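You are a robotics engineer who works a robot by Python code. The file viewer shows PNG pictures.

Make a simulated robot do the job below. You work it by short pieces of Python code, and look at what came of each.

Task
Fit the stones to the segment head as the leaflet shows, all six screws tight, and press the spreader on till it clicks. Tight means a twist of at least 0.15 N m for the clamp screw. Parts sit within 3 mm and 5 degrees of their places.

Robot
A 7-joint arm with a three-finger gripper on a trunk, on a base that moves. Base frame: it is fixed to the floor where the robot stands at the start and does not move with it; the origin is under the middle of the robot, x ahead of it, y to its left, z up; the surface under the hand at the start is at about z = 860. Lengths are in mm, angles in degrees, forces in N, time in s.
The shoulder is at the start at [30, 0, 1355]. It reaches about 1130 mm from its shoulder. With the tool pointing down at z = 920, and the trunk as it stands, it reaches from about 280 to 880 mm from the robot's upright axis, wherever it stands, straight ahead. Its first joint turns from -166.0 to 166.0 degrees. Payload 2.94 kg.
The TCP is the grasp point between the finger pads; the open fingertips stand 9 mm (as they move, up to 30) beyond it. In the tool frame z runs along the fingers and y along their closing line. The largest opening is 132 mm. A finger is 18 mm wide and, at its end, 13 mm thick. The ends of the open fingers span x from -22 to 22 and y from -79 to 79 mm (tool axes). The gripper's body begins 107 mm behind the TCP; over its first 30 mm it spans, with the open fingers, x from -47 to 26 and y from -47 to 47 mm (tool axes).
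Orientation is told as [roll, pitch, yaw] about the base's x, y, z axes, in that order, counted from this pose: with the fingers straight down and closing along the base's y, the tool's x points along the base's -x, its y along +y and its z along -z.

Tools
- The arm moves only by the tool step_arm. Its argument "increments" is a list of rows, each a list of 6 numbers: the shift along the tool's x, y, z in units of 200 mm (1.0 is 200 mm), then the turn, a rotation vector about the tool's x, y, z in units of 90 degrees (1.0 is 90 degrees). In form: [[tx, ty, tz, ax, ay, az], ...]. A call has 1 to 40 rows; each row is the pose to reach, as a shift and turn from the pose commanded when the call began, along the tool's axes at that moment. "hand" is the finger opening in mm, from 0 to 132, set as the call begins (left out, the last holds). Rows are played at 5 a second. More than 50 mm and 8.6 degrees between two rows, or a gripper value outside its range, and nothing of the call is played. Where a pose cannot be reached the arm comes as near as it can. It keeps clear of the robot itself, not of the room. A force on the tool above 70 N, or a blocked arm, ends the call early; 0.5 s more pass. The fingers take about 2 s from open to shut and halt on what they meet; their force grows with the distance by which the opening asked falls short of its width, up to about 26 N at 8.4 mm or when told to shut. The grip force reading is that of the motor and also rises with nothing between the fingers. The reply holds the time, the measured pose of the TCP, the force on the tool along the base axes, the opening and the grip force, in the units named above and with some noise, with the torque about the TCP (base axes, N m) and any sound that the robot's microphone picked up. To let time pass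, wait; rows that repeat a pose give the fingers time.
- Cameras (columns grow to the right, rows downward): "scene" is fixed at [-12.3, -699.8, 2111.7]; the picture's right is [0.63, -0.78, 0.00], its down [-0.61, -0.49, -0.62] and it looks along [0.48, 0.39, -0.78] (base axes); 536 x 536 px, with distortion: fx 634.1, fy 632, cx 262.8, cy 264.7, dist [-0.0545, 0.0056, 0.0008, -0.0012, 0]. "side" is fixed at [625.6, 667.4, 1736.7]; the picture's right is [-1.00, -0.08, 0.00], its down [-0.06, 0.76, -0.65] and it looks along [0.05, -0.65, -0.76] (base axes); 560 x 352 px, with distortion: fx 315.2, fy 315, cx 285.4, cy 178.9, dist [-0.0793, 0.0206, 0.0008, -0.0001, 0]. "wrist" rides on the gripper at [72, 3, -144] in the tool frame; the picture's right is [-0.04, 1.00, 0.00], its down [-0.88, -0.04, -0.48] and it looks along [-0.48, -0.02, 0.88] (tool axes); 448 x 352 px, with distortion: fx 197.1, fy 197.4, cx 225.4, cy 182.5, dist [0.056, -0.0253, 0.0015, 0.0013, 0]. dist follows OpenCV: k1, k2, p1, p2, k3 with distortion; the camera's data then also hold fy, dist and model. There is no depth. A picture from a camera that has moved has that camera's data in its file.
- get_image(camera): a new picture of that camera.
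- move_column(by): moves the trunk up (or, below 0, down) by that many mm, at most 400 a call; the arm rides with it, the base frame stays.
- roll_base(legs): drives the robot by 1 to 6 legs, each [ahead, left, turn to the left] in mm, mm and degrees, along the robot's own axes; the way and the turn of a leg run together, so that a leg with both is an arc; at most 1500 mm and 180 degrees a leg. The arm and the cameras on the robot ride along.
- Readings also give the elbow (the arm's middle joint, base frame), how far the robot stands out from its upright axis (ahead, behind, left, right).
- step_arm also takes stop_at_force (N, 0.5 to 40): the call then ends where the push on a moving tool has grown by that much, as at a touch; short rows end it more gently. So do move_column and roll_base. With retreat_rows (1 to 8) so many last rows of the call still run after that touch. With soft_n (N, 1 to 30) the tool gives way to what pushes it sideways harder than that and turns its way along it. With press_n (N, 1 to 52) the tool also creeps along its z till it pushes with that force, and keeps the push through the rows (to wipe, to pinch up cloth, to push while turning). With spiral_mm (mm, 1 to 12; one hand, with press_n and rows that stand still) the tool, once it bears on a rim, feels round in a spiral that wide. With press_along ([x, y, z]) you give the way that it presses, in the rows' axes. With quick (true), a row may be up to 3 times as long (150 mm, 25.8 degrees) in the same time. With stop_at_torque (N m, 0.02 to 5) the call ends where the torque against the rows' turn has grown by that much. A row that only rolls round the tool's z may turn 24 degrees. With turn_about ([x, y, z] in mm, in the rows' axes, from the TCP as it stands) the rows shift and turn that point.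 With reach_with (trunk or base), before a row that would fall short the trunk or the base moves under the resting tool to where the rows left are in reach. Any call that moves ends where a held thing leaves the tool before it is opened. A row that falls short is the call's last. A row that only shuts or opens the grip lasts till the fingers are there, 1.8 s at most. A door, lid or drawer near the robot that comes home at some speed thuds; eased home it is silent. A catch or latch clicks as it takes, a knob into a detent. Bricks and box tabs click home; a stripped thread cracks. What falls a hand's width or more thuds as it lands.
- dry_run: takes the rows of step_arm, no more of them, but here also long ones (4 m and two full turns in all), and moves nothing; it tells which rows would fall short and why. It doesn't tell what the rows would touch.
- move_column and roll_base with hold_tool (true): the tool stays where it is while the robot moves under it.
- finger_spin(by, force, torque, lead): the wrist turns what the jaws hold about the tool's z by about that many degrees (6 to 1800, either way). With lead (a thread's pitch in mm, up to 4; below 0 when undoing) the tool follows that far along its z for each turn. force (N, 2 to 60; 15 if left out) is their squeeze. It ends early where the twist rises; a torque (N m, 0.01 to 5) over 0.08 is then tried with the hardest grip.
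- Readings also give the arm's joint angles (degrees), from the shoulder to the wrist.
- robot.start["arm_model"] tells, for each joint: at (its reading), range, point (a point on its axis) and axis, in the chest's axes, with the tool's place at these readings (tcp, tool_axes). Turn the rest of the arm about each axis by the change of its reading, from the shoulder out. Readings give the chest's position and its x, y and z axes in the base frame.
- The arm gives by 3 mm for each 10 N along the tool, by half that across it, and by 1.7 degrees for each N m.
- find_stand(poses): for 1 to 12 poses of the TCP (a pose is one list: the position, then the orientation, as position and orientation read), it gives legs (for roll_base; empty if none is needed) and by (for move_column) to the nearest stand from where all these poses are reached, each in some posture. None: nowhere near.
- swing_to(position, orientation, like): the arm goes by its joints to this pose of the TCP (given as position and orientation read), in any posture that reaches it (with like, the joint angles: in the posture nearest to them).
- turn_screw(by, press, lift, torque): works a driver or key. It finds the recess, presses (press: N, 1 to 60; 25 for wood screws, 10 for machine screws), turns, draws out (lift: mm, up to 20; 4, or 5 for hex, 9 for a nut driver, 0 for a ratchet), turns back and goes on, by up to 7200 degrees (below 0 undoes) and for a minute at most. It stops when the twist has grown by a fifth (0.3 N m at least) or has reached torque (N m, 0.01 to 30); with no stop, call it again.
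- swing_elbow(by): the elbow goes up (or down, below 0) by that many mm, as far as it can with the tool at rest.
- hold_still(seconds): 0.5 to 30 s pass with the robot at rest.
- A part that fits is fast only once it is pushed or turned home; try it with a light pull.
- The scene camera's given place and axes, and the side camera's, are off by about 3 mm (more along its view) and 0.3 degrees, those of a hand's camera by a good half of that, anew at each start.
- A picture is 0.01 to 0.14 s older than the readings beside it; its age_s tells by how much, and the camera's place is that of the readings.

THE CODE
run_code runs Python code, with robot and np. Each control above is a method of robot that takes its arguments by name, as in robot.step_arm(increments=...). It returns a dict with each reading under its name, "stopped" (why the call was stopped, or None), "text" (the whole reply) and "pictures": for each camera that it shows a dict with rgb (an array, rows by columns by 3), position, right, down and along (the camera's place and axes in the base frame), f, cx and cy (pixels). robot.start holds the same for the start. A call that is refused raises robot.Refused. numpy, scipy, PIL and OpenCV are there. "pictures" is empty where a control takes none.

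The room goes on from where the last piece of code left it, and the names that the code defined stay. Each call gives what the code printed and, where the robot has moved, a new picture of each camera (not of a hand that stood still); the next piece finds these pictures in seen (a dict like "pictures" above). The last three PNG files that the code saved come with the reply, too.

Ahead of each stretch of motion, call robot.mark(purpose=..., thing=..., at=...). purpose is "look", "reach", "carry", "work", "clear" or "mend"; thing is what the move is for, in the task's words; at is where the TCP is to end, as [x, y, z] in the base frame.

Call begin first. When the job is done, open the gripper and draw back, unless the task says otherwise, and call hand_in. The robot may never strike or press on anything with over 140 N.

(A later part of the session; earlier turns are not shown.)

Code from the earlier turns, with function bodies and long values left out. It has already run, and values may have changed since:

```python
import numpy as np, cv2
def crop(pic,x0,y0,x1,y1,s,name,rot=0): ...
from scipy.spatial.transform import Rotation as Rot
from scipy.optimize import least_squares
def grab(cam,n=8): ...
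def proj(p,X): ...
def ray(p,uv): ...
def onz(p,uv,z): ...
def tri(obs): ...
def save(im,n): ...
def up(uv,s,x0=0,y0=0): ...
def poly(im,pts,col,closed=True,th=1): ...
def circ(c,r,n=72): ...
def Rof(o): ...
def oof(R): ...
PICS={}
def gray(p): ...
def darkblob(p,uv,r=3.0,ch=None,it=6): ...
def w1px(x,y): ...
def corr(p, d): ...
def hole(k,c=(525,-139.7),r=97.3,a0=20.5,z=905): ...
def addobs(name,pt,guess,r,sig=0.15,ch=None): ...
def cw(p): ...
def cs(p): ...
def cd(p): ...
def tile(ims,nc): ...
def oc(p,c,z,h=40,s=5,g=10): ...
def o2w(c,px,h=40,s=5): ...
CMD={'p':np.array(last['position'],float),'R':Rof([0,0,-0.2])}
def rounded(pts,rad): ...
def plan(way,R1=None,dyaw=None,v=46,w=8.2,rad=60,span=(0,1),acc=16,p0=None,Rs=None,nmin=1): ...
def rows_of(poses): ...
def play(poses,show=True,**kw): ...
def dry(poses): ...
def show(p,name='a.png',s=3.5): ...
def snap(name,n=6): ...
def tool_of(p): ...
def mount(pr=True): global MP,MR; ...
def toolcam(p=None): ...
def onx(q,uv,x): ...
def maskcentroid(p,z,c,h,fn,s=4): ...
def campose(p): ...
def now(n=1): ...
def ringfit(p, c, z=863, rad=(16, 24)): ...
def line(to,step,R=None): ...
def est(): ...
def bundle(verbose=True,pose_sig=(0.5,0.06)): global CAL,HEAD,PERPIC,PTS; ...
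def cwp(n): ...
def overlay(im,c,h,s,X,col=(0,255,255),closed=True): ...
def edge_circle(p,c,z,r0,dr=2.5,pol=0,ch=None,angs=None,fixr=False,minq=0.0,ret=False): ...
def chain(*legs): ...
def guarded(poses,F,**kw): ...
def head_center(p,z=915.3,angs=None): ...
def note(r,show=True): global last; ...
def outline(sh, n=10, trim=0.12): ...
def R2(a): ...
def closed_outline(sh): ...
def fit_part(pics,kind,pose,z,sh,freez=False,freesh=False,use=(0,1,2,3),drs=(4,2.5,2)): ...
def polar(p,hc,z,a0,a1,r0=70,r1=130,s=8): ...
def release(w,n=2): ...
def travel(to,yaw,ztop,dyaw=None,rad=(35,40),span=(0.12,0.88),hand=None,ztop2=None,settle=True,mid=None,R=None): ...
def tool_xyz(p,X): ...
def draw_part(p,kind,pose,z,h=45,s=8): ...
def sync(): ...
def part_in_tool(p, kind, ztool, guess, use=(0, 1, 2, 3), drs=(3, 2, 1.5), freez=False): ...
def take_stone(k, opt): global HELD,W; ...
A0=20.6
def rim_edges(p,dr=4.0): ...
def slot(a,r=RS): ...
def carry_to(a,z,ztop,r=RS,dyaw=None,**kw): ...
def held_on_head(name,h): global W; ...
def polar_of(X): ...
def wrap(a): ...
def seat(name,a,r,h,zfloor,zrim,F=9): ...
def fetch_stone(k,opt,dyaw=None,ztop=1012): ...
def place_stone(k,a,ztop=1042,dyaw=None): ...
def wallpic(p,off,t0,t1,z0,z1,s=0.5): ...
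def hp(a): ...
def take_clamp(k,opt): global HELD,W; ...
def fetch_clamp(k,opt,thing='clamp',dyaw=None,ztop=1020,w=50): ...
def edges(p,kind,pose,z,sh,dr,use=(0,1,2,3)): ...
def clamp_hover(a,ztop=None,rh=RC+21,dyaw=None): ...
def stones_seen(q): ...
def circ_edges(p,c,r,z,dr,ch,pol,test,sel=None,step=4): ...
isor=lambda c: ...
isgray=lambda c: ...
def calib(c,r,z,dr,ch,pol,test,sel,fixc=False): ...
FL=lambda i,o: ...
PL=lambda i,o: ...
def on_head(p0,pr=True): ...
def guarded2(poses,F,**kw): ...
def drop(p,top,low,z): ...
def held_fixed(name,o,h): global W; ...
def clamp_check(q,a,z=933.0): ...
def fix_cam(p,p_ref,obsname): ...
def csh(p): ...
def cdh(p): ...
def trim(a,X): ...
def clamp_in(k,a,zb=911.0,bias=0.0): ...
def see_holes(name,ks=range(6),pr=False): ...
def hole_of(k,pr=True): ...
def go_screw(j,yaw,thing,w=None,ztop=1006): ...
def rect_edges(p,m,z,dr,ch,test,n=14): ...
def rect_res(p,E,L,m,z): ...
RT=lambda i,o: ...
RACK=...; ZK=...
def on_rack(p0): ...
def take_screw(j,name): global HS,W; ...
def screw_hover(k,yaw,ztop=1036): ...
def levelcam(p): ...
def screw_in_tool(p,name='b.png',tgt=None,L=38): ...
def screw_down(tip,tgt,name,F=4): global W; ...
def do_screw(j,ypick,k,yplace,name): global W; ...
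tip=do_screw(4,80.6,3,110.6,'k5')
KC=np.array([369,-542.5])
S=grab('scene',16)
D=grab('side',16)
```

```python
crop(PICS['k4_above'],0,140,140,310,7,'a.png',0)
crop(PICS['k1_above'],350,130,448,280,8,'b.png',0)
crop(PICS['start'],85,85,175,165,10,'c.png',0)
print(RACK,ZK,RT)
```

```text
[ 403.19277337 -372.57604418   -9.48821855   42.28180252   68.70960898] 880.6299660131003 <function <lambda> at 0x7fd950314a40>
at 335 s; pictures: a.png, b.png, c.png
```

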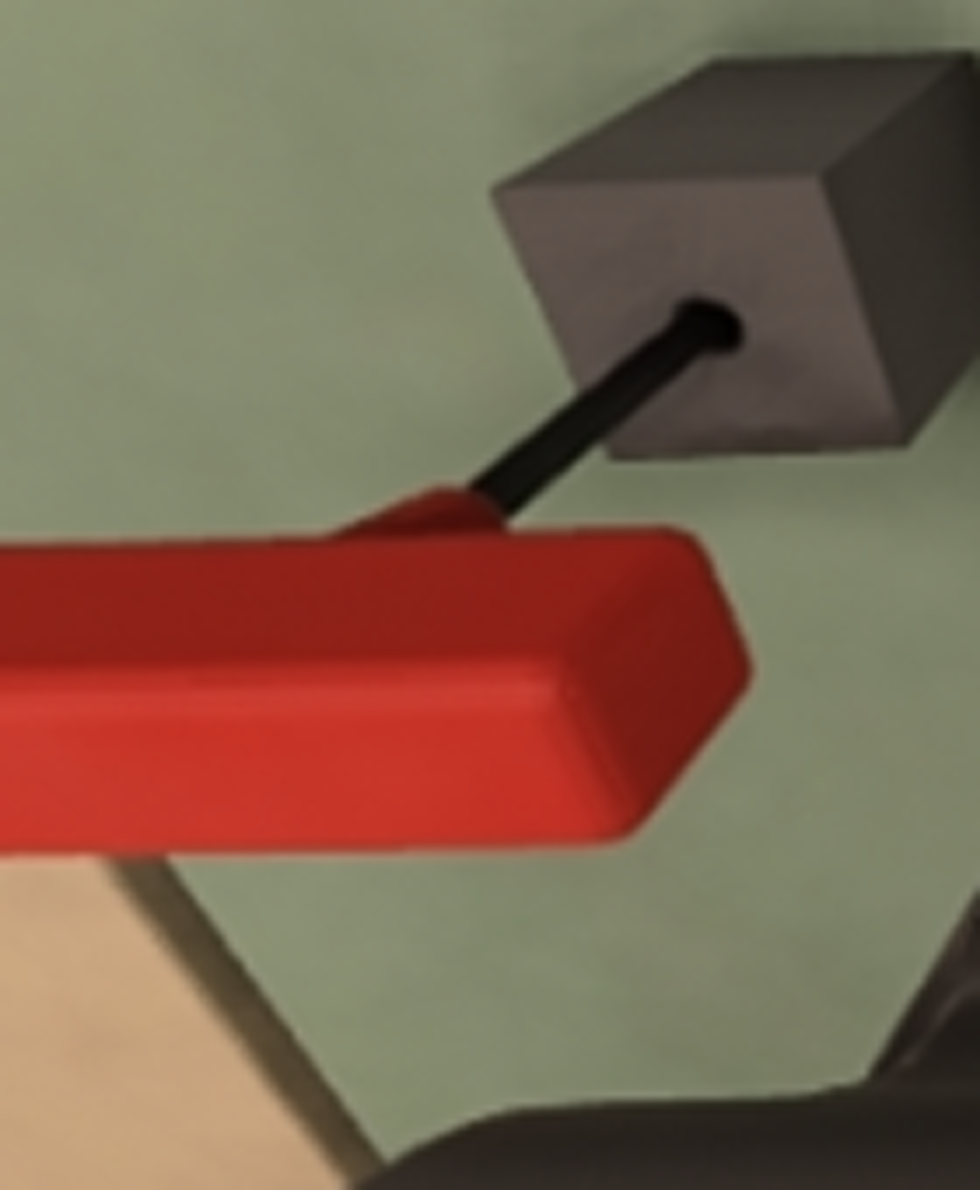

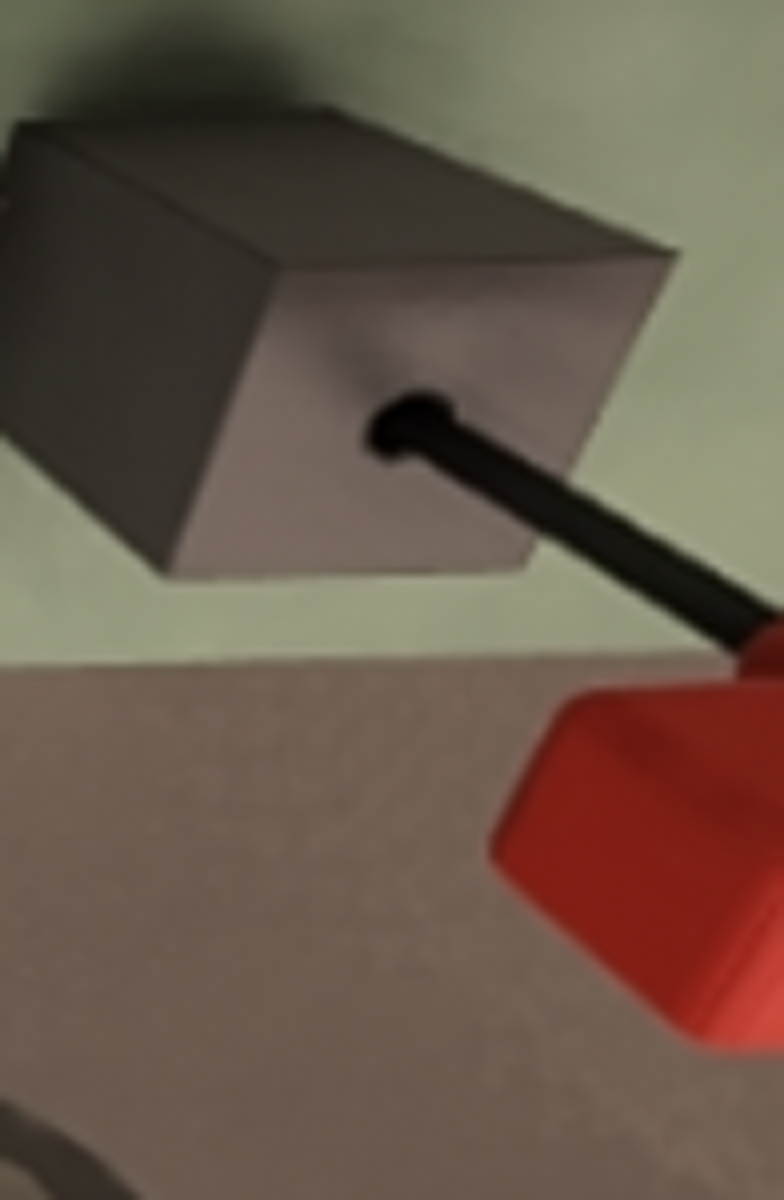

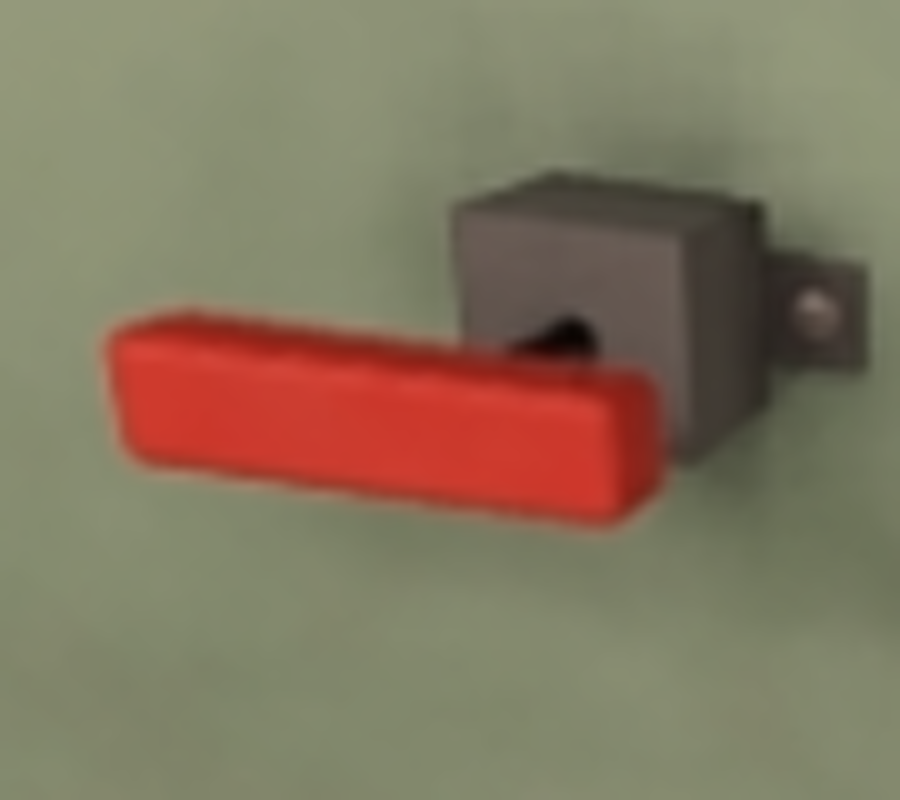

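```python
qa=on_rack(PICS['k4_above'])[0]; qb=on_rack(PICS['k1_above'])[0]
pa=lambda x,y: np.array([(x+.5)/7-.5,(y+.5)/7-.5+140]); pb=lambda x,y: np.array([(x+.5)/8-.5+350,(y+.5)/8-.5+130])
prs=[((490,188),(525,570)),((822,175),(163,578)),((910,445),(280,268)),((608,460),(681,252)),((708,325),(409,426))]
HX=[]
for a,b in prs:
    X,e=tri([(qa,pa(*a)),(qb,pb(*b))]); print(X.round(2),e); HX.append(X)
HX=np.array(HX); print(HX[:4].mean(0))
# silhouette points of the red handle
def red_sil(q,box):
    f=q['f32']; x0,y0,x1,y1=box; s=6
    c=cv2.resize(f[y0:y1,x0:x1],None,fx=s,fy=s,interpolation=cv2.INTER_CUBIC)
    r=(c[...,0]-c[...,1]); 
    m=(r>0.42*c[...,0])&(c[...,0]>50)
    n,lab,st,_=cv2.connectedComponentsWithStats(m.astype(np.uint8)); i=1+np.argmax(st[1:,4])
    cn=max(cv2.findContours((lab==i).astype(np.uint8),cv2.RETR_EXTERNAL,cv2.CHAIN_APPROX_NONE)[0],key=len)[:,0,:].astype(float)
    ok=(cn[:,0]>8)&(cn[:,1]>8)&(cn[:,0]<m.shape[1]-9)&(cn[:,1]<m.shape[0]-9)
    return ((cn[ok]+.5)/s-.5+[x0,y0])[::5]
KV=[(qa,(0,190,130,290),1.0),(qb,(395,195,448,280),1.0),(cw(PICS['start']),(85,105,165,150),0.4),(cs(S),(300,455,355,512),0.4)]
for nme in ('k4_low','k4_grip'): KV.append((on_rack(PICS[nme])[0],(0,200,130,330),0.7))
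SIL=[red_sil(q,b) for q,b,w in KV]; print([len(s) for s in SIL])
def box_pts(m):
    c=m[:3]; Rm=Rot.from_euler('ZYX',m[3:6],degrees=True).as_matrix(); h=np.array(m[6:9]); r=m[9]
    return c,Rm,h,r
def ray_sdf(q,uv,m):
    c,Rm,h,r=box_pts(m); d=ray(q,uv)@Rm; o=(q['position']-c)@Rm
    lo=np.full(len(d),-(d@o).mean()-80); hi=lo+160
    f=lambda t:(lambda Q:np.linalg.norm(np.maximum(Q,0),axis=1)+np.minimum(Q.max(1),0)-r)(np.abs(o+d*t[:,None])-(h-r))
    for _ in range(40):
        a=lo+(hi-lo)*0.382; b=lo+(hi-lo)*0.618; s=f(a)<f(b); hi=np.where(s,b,hi); lo=np.where(s,lo,a)
    return f((lo+hi)/2)
m0=np.array([369,-542.5,986,80.6,0,0,40,10,10,2.5])
s=least_squares(lambda m:np.concatenate([w*ray_sdf(q,E,m) for (q,b,w),E in zip(KV,SIL)]),m0,loss='cauchy',f_scale=0.4,diff_step=None,x_scale=1)
KM=s.x; print(KM.round(2)); print([np.percentile(ray_sdf(q,E,KM),[15,50,85]).round(2) for (q,b,w),E in zip(KV,SIL)])
```

```text
on_rack [-1.66 -0.76  0.38] [8, 14, 14, 4] 0.1 tcp [ 372.44 -414.57  941.1 ] read [ 372.9 -415.5  940.6]
on_rack [-0.31  0.78  1.26] [13, 3, 14, 10] 0.1 tcp [ 425.17 -376.08  942.41] read [ 424.2 -374.9  941.7]
[ 344.72 -558.83  913.71] [array([-1.1 ,  0.43]), array([-1.22, -0.2 ])]
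[ 351.92 -515.03  913.47] [array([-0.69,  0.27]), array([-0.76, -0.09])]
[ 395.15 -522.18  913.57] [array([-0.57,  0.29]), array([-0.83, -0.03])]
[ 388.14 -566.38  913.66] [array([-0.59,  0.3 ]), array([-0.87, -0.07])]
[ 369.93 -540.75  913.76] [array([-0.57,  0.26]), array([-0.73, -0.08])]
[ 369.98060392 -540.60518947  913.60341093]
on_rack [-0.84 -1.08 -0.19] [8, 12, 14, 2] 0.12 tcp [ 375.03 -413.13  918.97] read [ 375.  -412.6  917. ]
on_rack [-2.2  -0.2   0.16] [8, 13, 14, 3] 0.09 tcp [ 375.55 -413.27  919.42] read [ 375.4 -412.8  917.5]
[277, 104, 156, 114, 225, 225]
[ 3.6952e+02 -5.4202e+02  9.8510e+02  8.1220e+01 -2.3100e+00 -4.9000e-01
  3.8720e+01  1.0940e+01  1.1990e+01  4.1300e+00]
[array([-0.13,  0.01,  0.33]), array([-0.39, -0.1 ,  0.38]), array([-1.08,  0.27,  0.83]), array([-0.66, -0.21,  0.86]), array([-0.29, -0.01,  2.18]), array([-0.5 ,  0.3 ,  1.52])]
at 335 s; pictures: none, as the robot has not moved
```

```python
import io,contextlib
def quiet(f,*a,**k):
    with contextlib.redirect_stdout(io.StringIO()): return f(*a,**k)
names=['k4_above','k4_low','k4_grip','k1_above','k1_low','k1_grip','k2_above','k2_low','s0_above']
QV={}
for n in names:
    try: QV[n]=quiet(on_rack,PICS[n])[0] if n[0]=='k' else cw(PICS[n])
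    except Exception as e: print(n,e)
ims=[]
for n,q in QV.items():
    im=oc(q,(370,-540.6),913.6,36,6,12); im=np.clip(255*(im/255.)**0.6,0,255).astype(np.uint8)
    sq=np.array([[22,22],[22,-22],[-22,-22],[-22,22],[22,22]])@R2(-9.4).T+[370,-540.6]
    overlay(im,(370,-540.6),36,6,np.c_[sq,np.zeros(5)]); cv2.putText(im,n,(3,30),0,0.5,(255,255,255),1); ims.append(im)
save(np.vstack([np.hstack(ims[i:i+3]) for i in (0,3,6)]),'a.png')
```

```text
at 335 s; pictures: a.png
```

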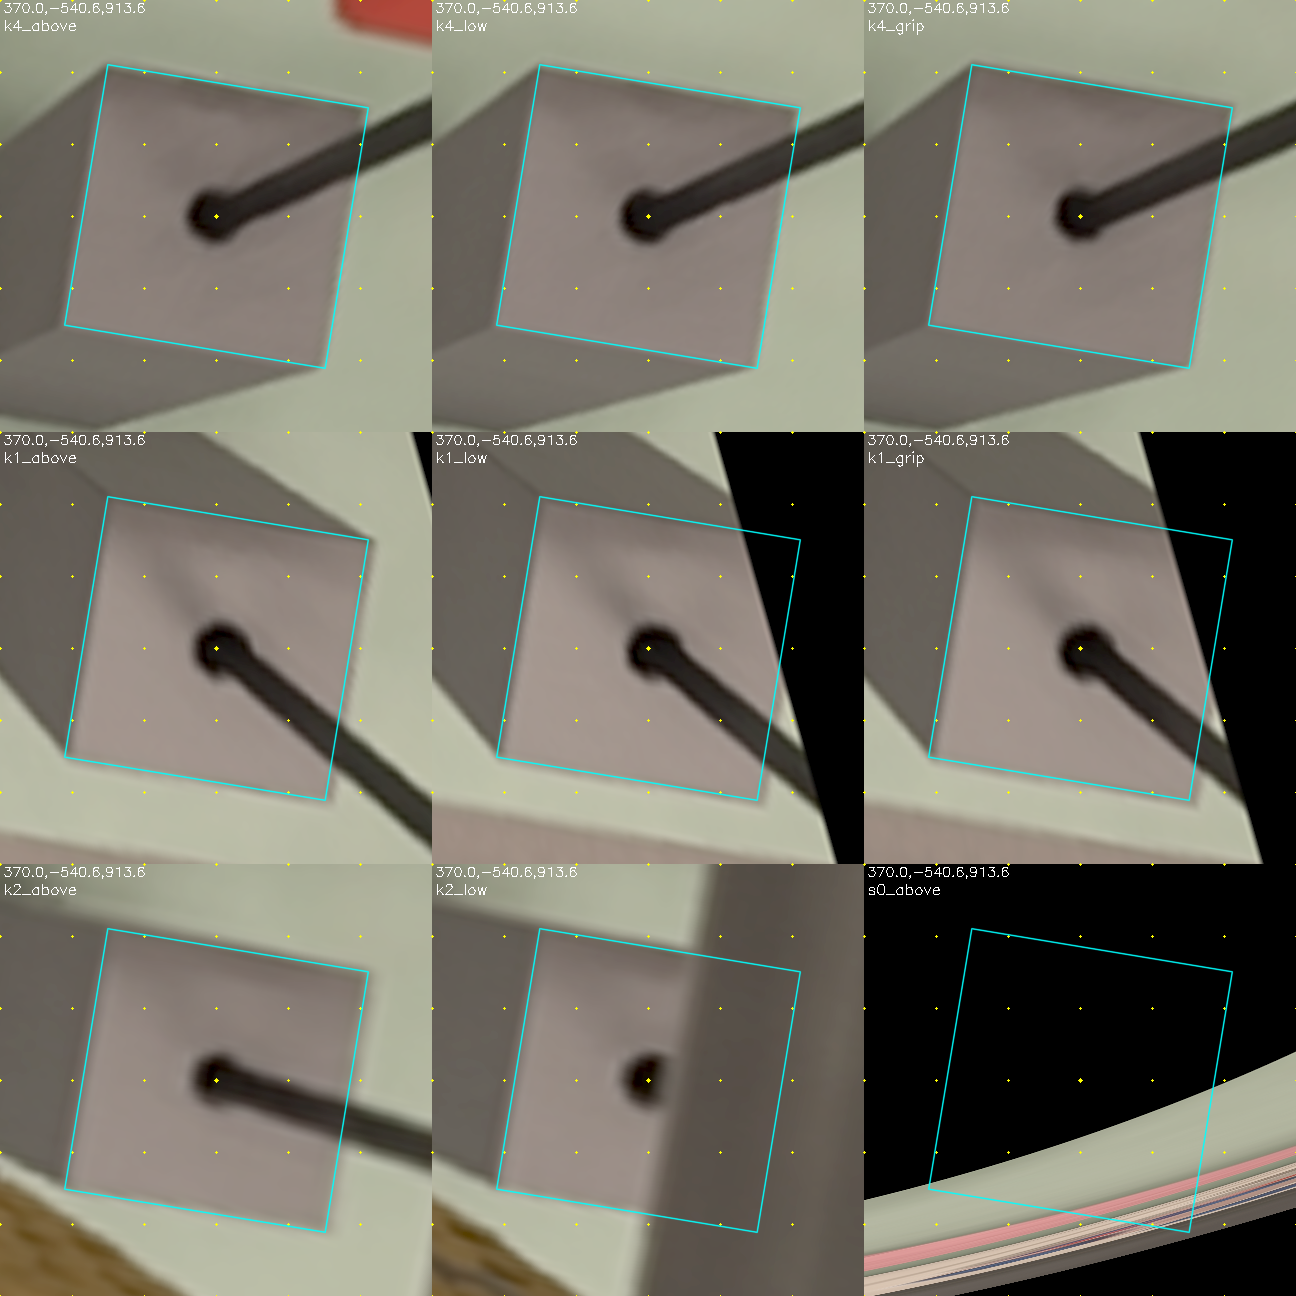

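```python
def shaft_obs(q,axis,zs,hw=6.5):
    out=[];ws=[]
    for z in zs:
        X=axis(z); d=X-q['position']; u=np.cross(d,axis(z+1)-X); u/=np.linalg.norm(u)
        s=np.arange(-hw,hw,0.05); uv=proj(q,X+s[:,None]*u).astype(np.float32)
        if uv.min()<1 or uv[:,0].max()>q['f32'].shape[1]-2 or uv[:,1].max()>q['f32'].shape[0]-2: continue
        col=cv2.remap(q['f32'],uv[None,:,0],uv[None,:,1],cv2.INTER_CUBIC)[0]; g=col[:,1]
        if col[[0,-1],1].min()<55 or (col[:,0]>1.6*col[:,1]+10).any() or abs(g[0]-g[-1])>25: continue
        i=np.argmin(g); 
        if g[i]>35: continue
        l=(g[0]+g[i])/2; r_=(g[-1]+g[i])/2
        a=i; 
        while a>0 and g[a]<l: a-=1
        b=i
        while b<len(s)-1 and g[b]<r_: b+=1
        out.append(proj(q,X+(s[a]+s[b])/2*u)); ws.append(s[b]-s[a])
    return np.array(out),np.array(ws)
ax0=lambda z: np.array([370,-541.3-0.035*(z-913.6),z])
OB={}
for n in ['k4_above','k4_low','k4_grip','k1_above','k1_low','k1_grip','k2_above']:
    q=dict(QV[n]); e=edge_circle(q,(370,-540.6),913.6,4.5,2.0,pol=1,minq=0.4)
    o,w=shaft_obs(q,ax0,np.arange(920,965,1.0)); OB[n]=(q,o); print(n,e,len(o),np.median(w).round(2) if len(w) else None)
def line_res(q,uv,m):
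    a=np.array([m[0],m[1],913.6]); v=np.array([m[2],m[3],1.0]); d=ray(q,uv); n=np.cross(d,v); n/=np.linalg.norm(n,axis=1)[:,None]
    return n@(a-q['position'])
s=least_squares(lambda m:np.concatenate([line_res(q,o,m) for q,o in OB.values() if len(o)]),[370,-541,0,-0.03],loss='cauchy',f_scale=0.2,x_scale=[1,1,.02,.02])
print(s.x.round(4),np.degrees(s.x[2:]).round(2)); AX=s.x
for n,(q,o) in OB.items():
    if len(o): r=line_res(q,o,AX); print(n,r[::max(1,len(r)//7)].round(2))
print('axis at 985',AX[:2]+AX[2:]*(985-913.6))
```

```text
k4_above (array([ 370.04, -540.34,    4.68]), 62, 0.1) 26 5.75
k4_low (array([ 369.99, -540.43,    4.68]), 61, 0.05) 29 5.75
k4_grip (array([ 370.26, -540.75,    4.55]), 61, 0.1) 29 5.75
k1_above (array([ 369.58, -541.6 ,    4.88]), 62, 0.1) 28 5.62
k1_low (array([ 369.33, -541.66,    4.83]), 63, 0.05) 9 5.75
k1_grip (array([ 369.24, -541.82,    4.86]), 62, 0.09) 8 5.7
k2_above (array([ 369.92, -541.12,    4.57]), 62, 0.15) 21 6.1
[ 3.699096e+02 -5.417122e+02 -6.300000e-03 -2.660000e-02] [-0.36 -1.52]
k4_above [ 0.05  0.   -0.02 -0.01  0.1   0.04  0.05 -0.02  0.01]
k4_low [-0.08  0.   -0.09 -0.12 -0.11 -0.15 -0.16 -0.16]
k4_grip [0.14 0.05 0.08 0.08 0.12 0.08 0.14 0.15]
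k1_above [ 0.17  0.04  0.05  0.07  0.04 -0.05  0.04]
k1_low [ 0.02  0.01 -0.03 -0.07 -0.04  0.02 -0.02  0.02 -0.02]
k1_grip [-0.03 -0.04 -0.08 -0.05 -0.01 -0.08 -0.09 -0.06]
k2_above [ 0.06 -0.04 -0.09  0.04 -0.1  -0.05 -0.1 ]
axis at 985 [ 369.45790689 -543.60803742]
at 335 s; pictures: none, as the robot has not moved
```

```python
def kaxis(z): return np.r_[AX[:2]+AX[2:]*(z-913.6),z]
RK=Rot.from_euler('xy',[1.52,-0.33],degrees=True).as_matrix()@Rof([0,0,81.0]); print(RK[:,2],oof(RK))
robot.mark(purpose='clear',thing='clamp screw',at=[float(v) for v in CMD['p']])
z=est()[2]; play([(np.r_[CMD['p'][:2],max(CMD['p'][2],z-1)],CMD['R'])]*2,hand=24); sync()
W=snap('k5_free',8); q,t,R=on_head(W)
ims=[]
for k in (3,4):
    c=slot(A0+60*k,97); e=edge_circle(q,c,946,6.2,1.8,pol=-1,minq=0.4); print(k,(e[0][:2]-c).round(2),e)
    im=oc(q,c,946,14,20,14); overlay(im,c,14,20,circ([*c,0],6.5)); ims.append(im)
save(np.hstack(ims),'a.png')
robot.mark(purpose='reach',thing='hex key',at=[float(v) for v in kaxis(990)])
c=CMD['p']; to=kaxis(1036); L=np.linalg.norm(to[:2]-c[:2])
# fingers stay narrow till they are above the stones
ps=plan([[c[0],c[1],1015],[to[0],to[1]+20,1052],to],RK,rad=[14,14],span=(0.13,0.9)); ps.append(ps[-1])
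print(dry(ps)); print([p.round(0).tolist() for p,R in ps])
PS=ps
```

```text
[ 0.00575753  0.02652589 -0.99963155] [-0.08821923 -1.55289849 81.00557314]
t 335.9 pos [431.4, -173.6, 966.2] ori [0.1, 0.0, 110.4] F [0.7, 0.2, 0.4] mF [0.62, 0.64, -0.01] T [-0.01, 0.0, 0.01] w 23.4 g 0.0 stop   
on_head shift [-0.02 -0.09  0.59] n [25, 48, 19, 29] res 0.13 tcp [ 432.14 -173.62  967.5 ] read [ 431.4 -173.6  966.2] ori [  0.27  -0.23 110.43]
3 [-0.53 -0.13] (array([ 432.32, -172.41,    6.24]), 72, 0.05)
4 [-0.15 -0.05] (array([ 507.66, -233.9 ,    6.55]), 72, 0.05)
every row is in reach
[[432.0, -174.0, 974.0], [432.0, -174.0, 995.0], [428.0, -192.0, 1017.0], [421.0, -234.0, 1021.0], [413.0, -276.0, 1026.0], [406.0, -319.0, 1030.0], [398.0, -361.0, 1035.0], [391.0, -403.0, 1039.0], [383.0, -445.0, 1044.0], [376.0, -487.0, 1048.0], [370.0, -521.0, 1050.0], [369.0, -540.0, 1040.0], [369.0, -545.0, 1036.0], [369.0, -545.0, 1036.0]]
at 336 s; pictures: scene, wrist, side, a.png
```

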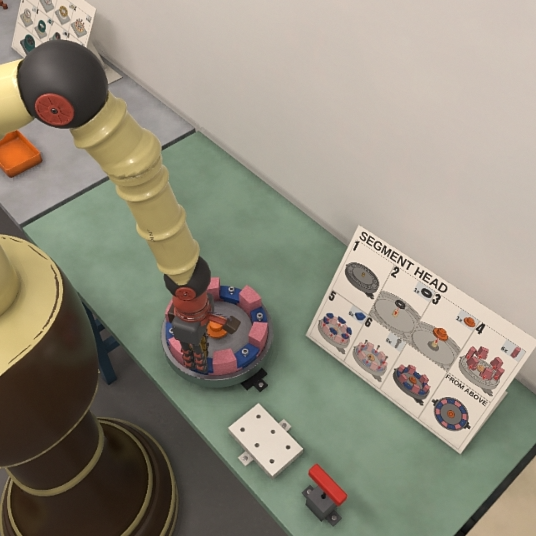

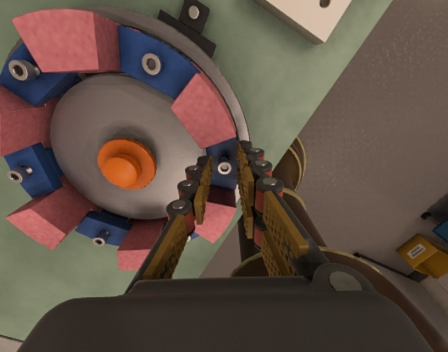

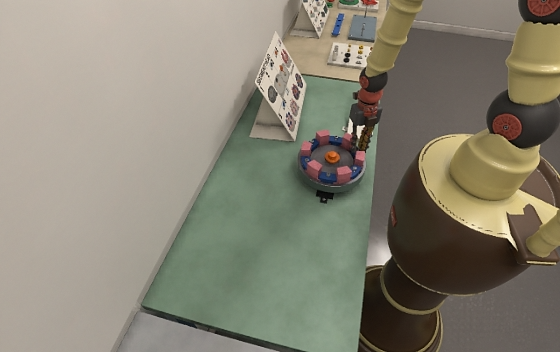

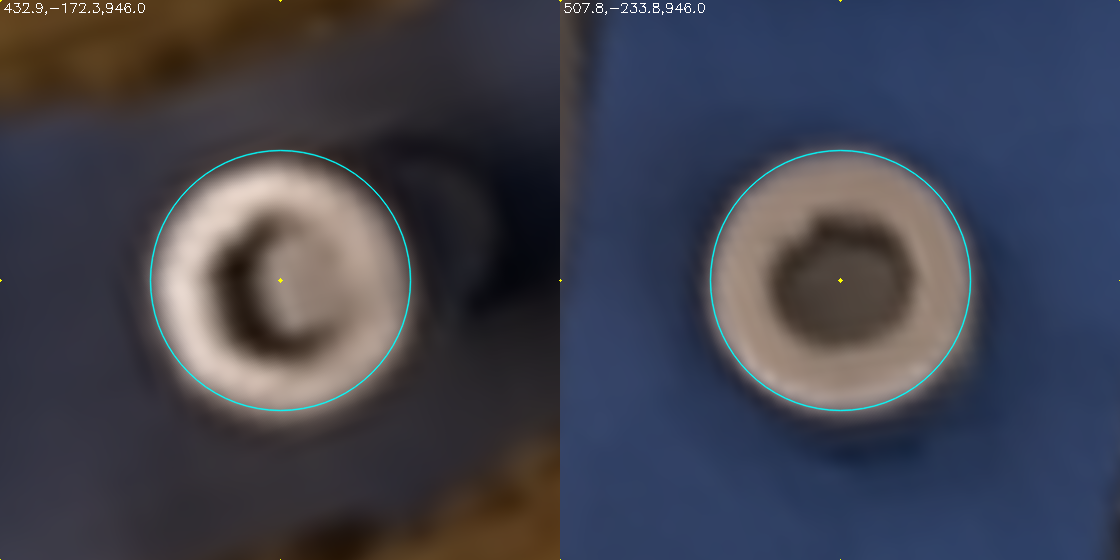

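```python
r=play(PS,hand=40)
W=snap('key_above',10); q=cw(W); t,R=campose(W); print(t.round(2),oof(R).round(2)); show(W,'a.png')
ims=[]
for z in (997,913.6):
    im=oc(q,(370,-542),z,54,6,9); ims.append(im)
save(np.hstack(ims),'b.png')
```

```text
t 338.8 pos [369.7, -546.0, 1037.2] ori [0.2, -1.8, 81.3] F [0.1, 0.8, -0.5] mF None T [-0.02, 0.01, 0.0] w 39.7 g 0.0 stop   
[ 370.16 -545.76 1037.49] [ 0.31 -1.97 81.23]
at 339 s; pictures: scene, wrist, side, a.png, b.png
```

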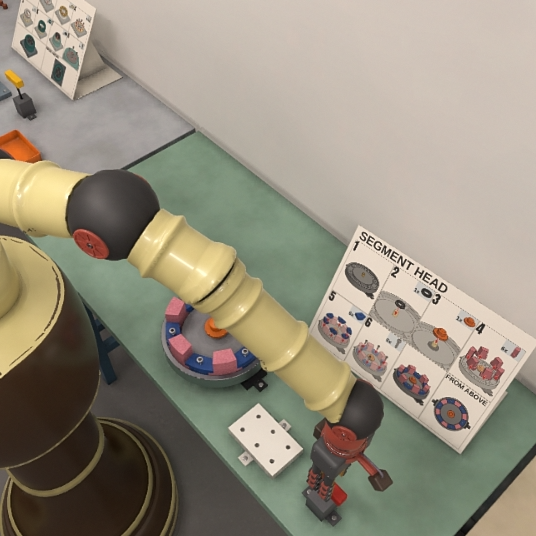

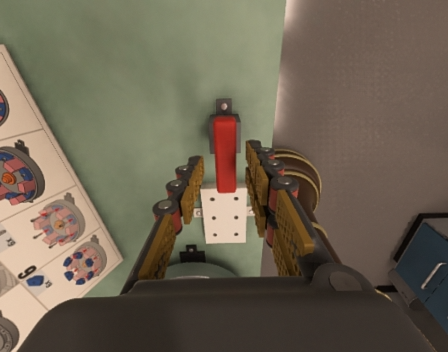

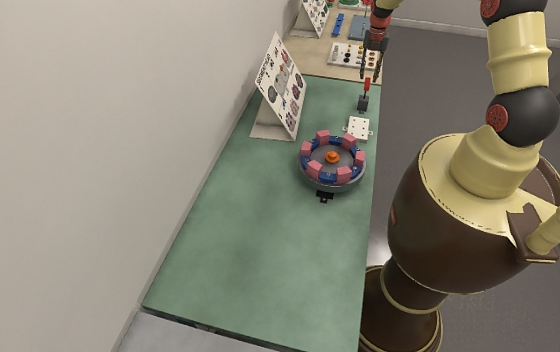

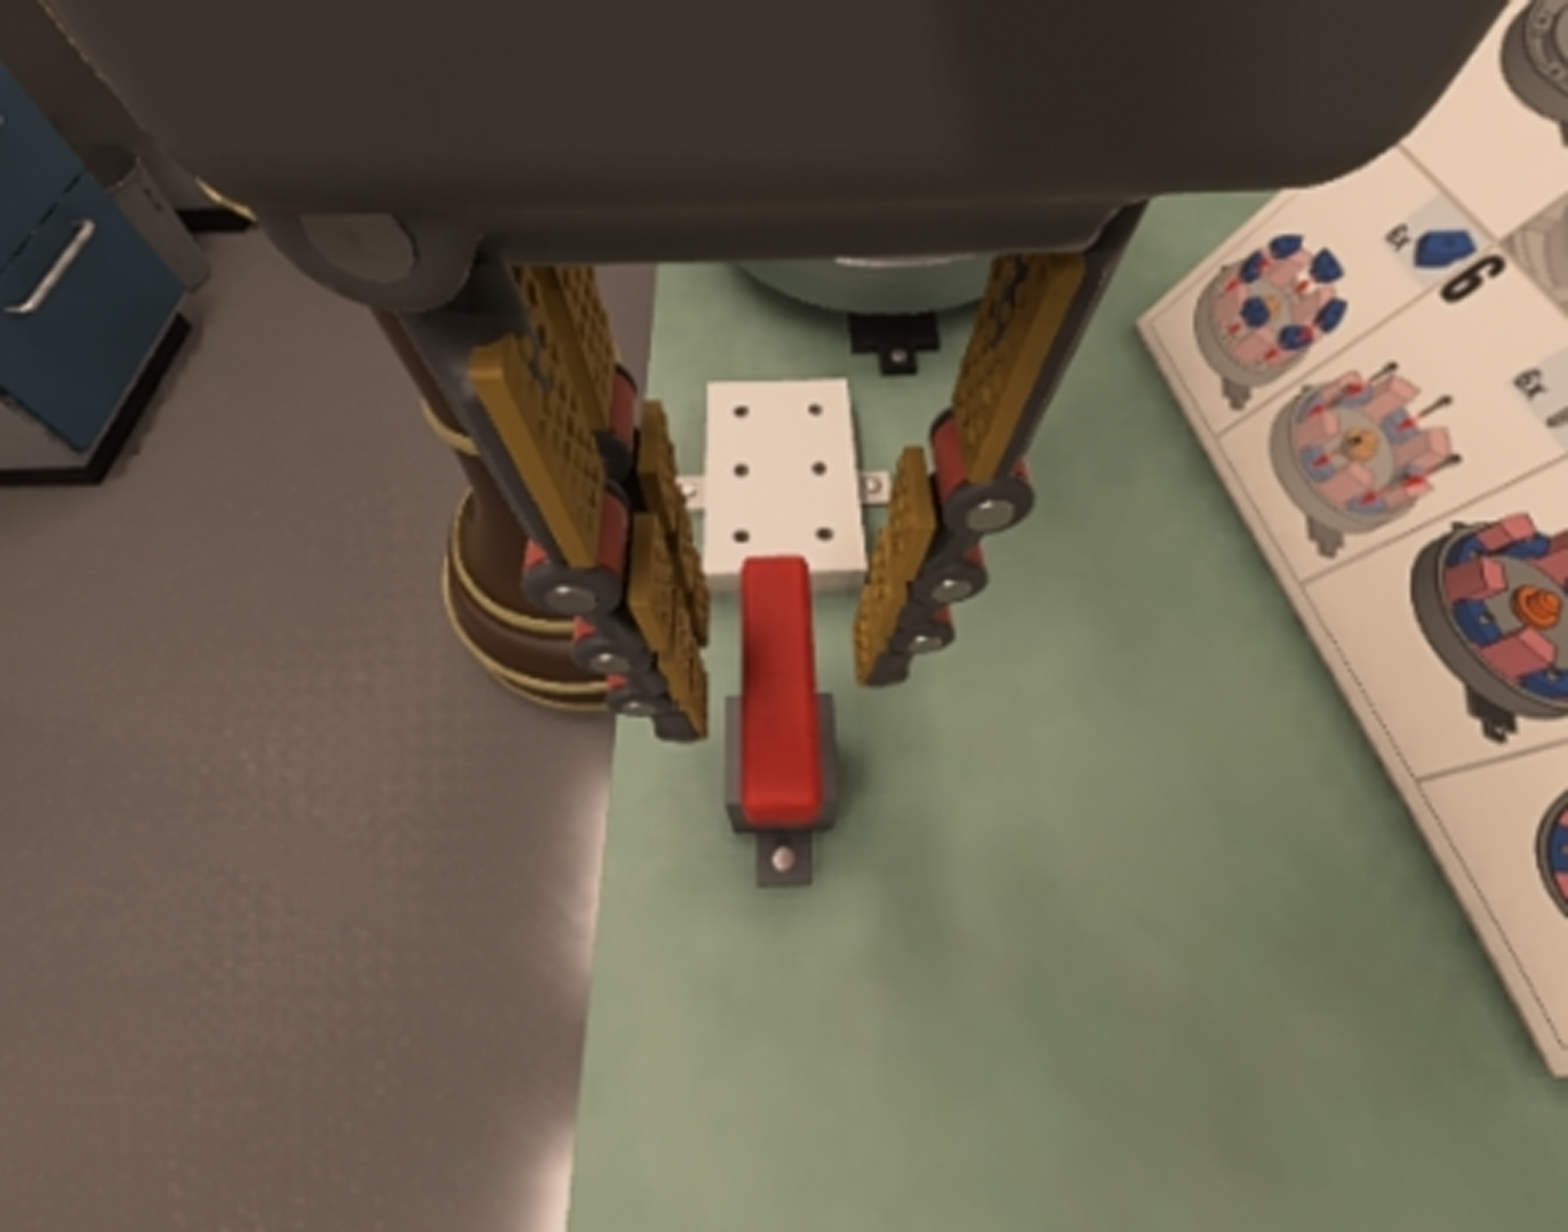

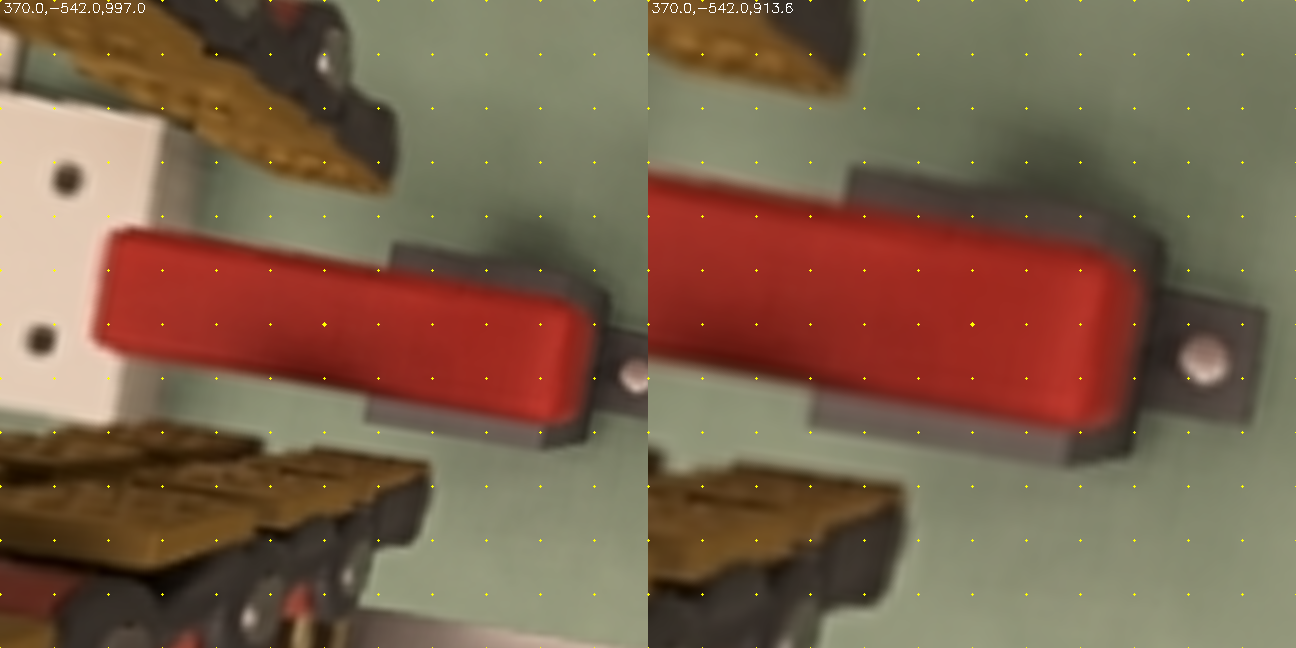

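```python
def box_surface(m,n=24):
    c,Rm,h,r=box_pts(m); rng=np.random.default_rng(0); u=rng.normal(size=(6000,3)); u/=np.linalg.norm(u,axis=1)[:,None]
    return (np.sign(u)*(h-r)+u*r)@Rm.T+c
def box_contour(q,m,step=1.5):
    # silhouette of the rounded box, in pixels, with outward normals
    c,Rm,h,r=box_pts(m); P=box_surface(m); d=P-q['position']; z=d@q['along']
    xy=np.c_[d@q['right']/z,d@q['down']/z]; idx=cv2.convexHull(xy.astype(np.float32)*1000,returnPoints=False)[:,0]
    H=P[np.r_[idx,idx[0]]]; D=np.concatenate([np.linspace(a,b,max(2,int(np.linalg.norm(a-b)*3)),endpoint=False) for a,b in zip(H[:-1],H[1:])])
    uv=proj(q,D); s=np.r_[0,np.cumsum(np.linalg.norm(np.diff(uv,axis=0),axis=1))]; t=np.arange(0,s[-1],step)
    f=lambda t:np.c_[np.interp(t%s[-1],s,uv[:,0]),np.interp(t%s[-1],s,uv[:,1])]
    U=f(t); T=f(t+.7)-f(t-.7); N=np.c_[T[:,1],-T[:,0]]; N/=np.linalg.norm(N,axis=1)[:,None]
    if np.mean(np.sum((U-U.mean(0))*N,1))<0: N=-N
    return U,N
def box_edges(q,m,dr=3.0):
    U,N=box_contour(q,m); f=q['f32']; E=[]
    s=np.arange(-dr,dr,0.05)
    for u,n in zip(U,N):
        uv=(u+s[:,None]*n).astype(np.float32)
        if uv.min()<1 or uv[:,0].max()>f.shape[1]-2 or uv[:,1].max()>f.shape[0]-2: continue
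        col=cv2.remap(f,uv[None,:,0],uv[None,:,1],cv2.INTER_CUBIC)[0]; a,b=col[0],col[-1]
        if not(a[0]>2.2*a[1] and a[0]>45 and b[0]<1.28*b[1] and b[2]>0.62*b[1]): continue
        Y=col@np.float32([.299,.587,.114])
        g=Y if abs(Y[0]-Y[-1])>28 else col[:,0]-col[:,1]
        g=(g-g[0])/(g[-1]-g[0]); d=np.gradient(cv2.GaussianBlur(g[:,None].astype(np.float32),(1,41),7)[:,0]); i=np.argmax(d)
        if 6<i<len(s)-7: E.append(uv[i])
    return np.array(E,float).reshape(-1,2)
QV['key_above']=on_rack(W)[0]
VIEWS=[('key_above',QV['key_above'],1.0),('k4_above',QV['k4_above'],0.7),('k4_low',QV['k4_low'],0.4),('k1_above',QV['k1_above'],0.5),('start',cw(PICS['start']),0.4),('scene',cs(S),0.3)]
m=np.array([369.5,-543.6,985.1,81.0,-1.55,0,40,11,11.5,3.5])
for it in range(2):
    EE=[box_edges(q,m,3.0 if it else 4.0) for n,q,w in VIEWS]
    def res(x):
        out=[]
        for i,((n,q,w),E) in enumerate(zip(VIEWS,EE)):
            q2=dict(q); q2['position']=q['position']+x[10+3*i:13+3*i]; out.append(w*ray_sdf(q2,E,x[:10]))
        return np.r_[np.concatenate(out),1.2*x[10:]]
    s=least_squares(res,np.r_[m,np.zeros(3*len(VIEWS))],loss='soft_l1',f_scale=0.3,diff_step=None); m=s.x[:10]
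    np.set_printoptions(suppress=True); print([len(E) for E in EE],m.round(2),s.x[10:].reshape(-1,3).round(1).tolist(),np.median(abs(s.fun)).round(2))
KM=m.copy()
def draw_box(q,m,box,s,E=None):
    x0,y0,x1,y1=box; im=cv2.resize(q['rgb'][y0:y1,x0:x1],None,fx=s,fy=s,interpolation=cv2.INTER_CUBIC); U,N=box_contour(q,m,0.7)
    for u in U: cv2.circle(im,tuple(np.round((u-[x0,y0]+.5)*s-.5).astype(int).tolist()),1,(0,255,255),-1)
    if E is not None:
        for u in E: cv2.circle(im,tuple(np.round((u-[x0,y0]+.5)*s-.5).astype(int).tolist()),2,(255,255,0),-1)
    return im
q2=dict(VIEWS[0][1]); q2['position']=q2['position']+s.x[10:13]
save(draw_box(q2,m,(195,100,260,205),10,EE[0]),'a.png')
q2=dict(VIEWS[1][1]); q2['position']=q2['position']+s.x[13:16]
save(draw_box(q2,m,(0,180,130,280),8,EE[1]),'b.png')
t,R=campose(W); t=t+(QV['key_above']['position']-cw(W)['position'])+s.x[10:13]; print('tcp',t.round(2),'handle in tool',(R.T@(m[:3]-t)).round(2))
```

```text
on_rack [-1.21  0.26 -0.52] [11, 11, 14, 6] 0.21 tcp [ 368.95 -545.5  1036.98] read [ 369.7 -546.  1037.2]
[128, 145, 111, 59, 91, 80] [ 369.02 -542.05  985.69   80.54   -1.49    0.06   39.48   10.73   12.13
    3.96] [[0.1, 0.6, -0.0], [0.2, -0.1, 0.0], [0.4, 0.1, 0.1], [-0.1, 1.0, -0.2], [-1.0, -0.6, 0.1], [-0.1, -0.6, -0.1]] 0.06
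[125, 145, 111, 60, 88, 78] [ 369.   -542.18  985.64   80.55   -1.56   -0.11   39.71   10.76   12.24
    4.23] [[0.1, 0.6, -0.0], [0.2, -0.1, 0.0], [0.4, 0.1, 0.1], [-0.1, 1.0, -0.2], [-1.0, -0.7, 0.1], [-0.1, -0.7, -0.1]] 0.07
tcp [ 369.04 -544.93 1036.96] handle in tool [-0.94  0.19 51.38]
at 339 s; pictures: a.png, b.png
```

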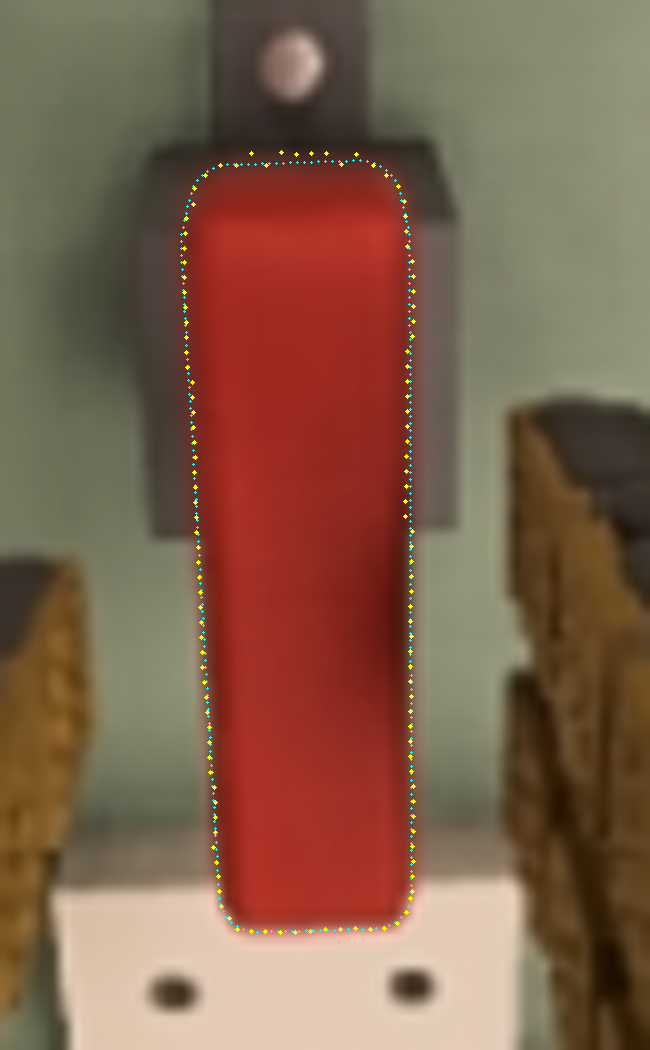

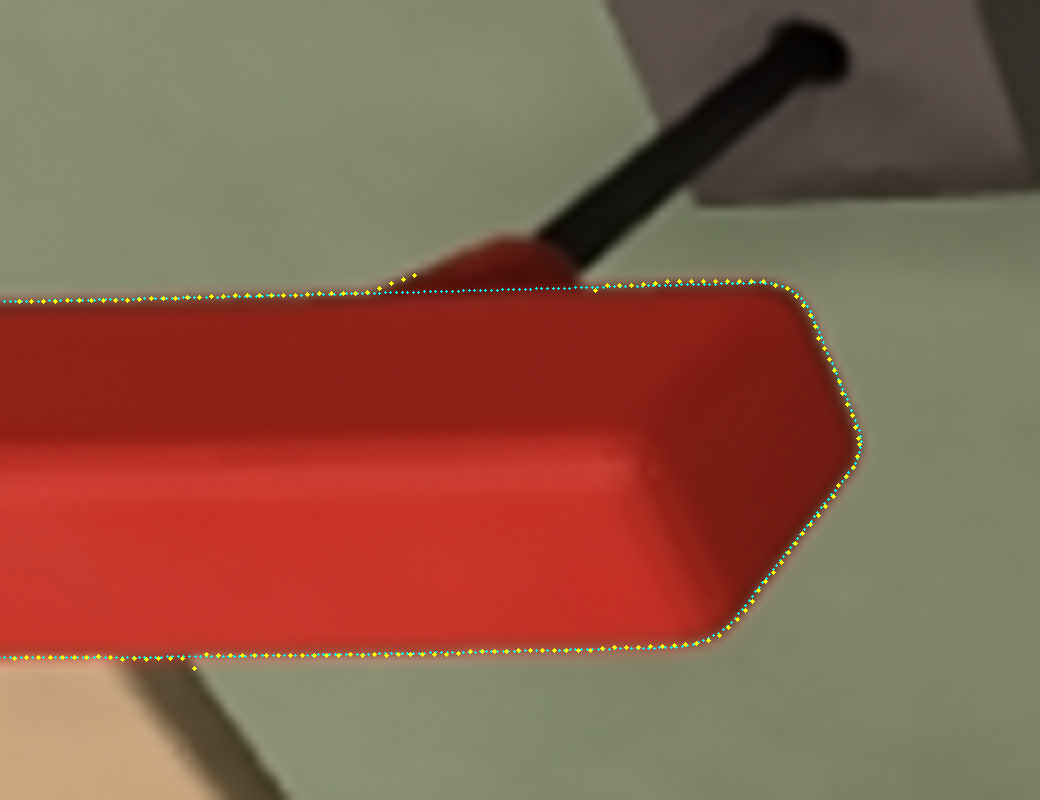

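```python
KD=np.array([39.85,10.85,12.1,4.1])
def key_in_tool(p,x0,sig_pitch=0.5,name='b.png',pr=True):
    # pose of the handle in the levelled tool frame (R0): x0=[x,y,z,yaw,pitch,roll]
    ql=levelcam(p); x=np.array(x0,float)
    for dr in (4.0,2.5):
        E=box_edges(ql,np.r_[x,KD],dr)
        s=least_squares(lambda y:np.r_[ray_sdf(ql,E,np.r_[y,KD]),(y[4]-x0[4])*0.3/sig_pitch,(y[5]-x0[5])*2,(y[2]-x0[2])*0.4],x,loss='soft_l1',f_scale=0.2); x=s.x
    if pr: print('handle (level frame)',x.round(2),len(E),np.median(abs(s.fun)).round(2))
    if name: save(draw_box(ql,np.r_[x,KD],(190,100,265,250),7,E),name)
    return x
print(key_in_tool(W,[0.9,0.2,-51.4,-0.7,0.3,0]))
RK=Rot.from_euler('xy',[1.52,-0.25],degrees=True).as_matrix()@Rof([0,0,80.4])
d=m[:3]-t+np.array([0,-0.4,0])-5*RK[:,2]; print(d)
r=guarded(plan([CMD['p']+d],RK,v=5,acc=3,span=(0,0.6)),6)
W=snap('key_low',10); x=key_in_tool(W,[0,0,-5,0,0,0]); print(oof(campose(W)[1]).round(2))
```

```text
handle (level frame) [  1.13   0.26 -51.94  -0.85   0.22   0.01] 125 0.12
[  1.12999987   0.25537003 -51.94222287  -0.85182041   0.21927256
   0.00933248]
[ -0.06760805   2.21324187 -46.31525251]
t 341.5 pos [370.2, -542.0, 989.4] ori [0.2, -1.9, 80.7] F [-0.8, -0.1, -0.7] mF None T [0.03, -0.02, 0.02] w 39.7 g 0.1 stop   
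handle (level frame) [ 0.16 -0.11 -5.69 -0.06 -0.21  0.01] 152 0.11
[ 0.25 -1.81 80.71]
at 342 s; pictures: scene, wrist, side, b.png
```

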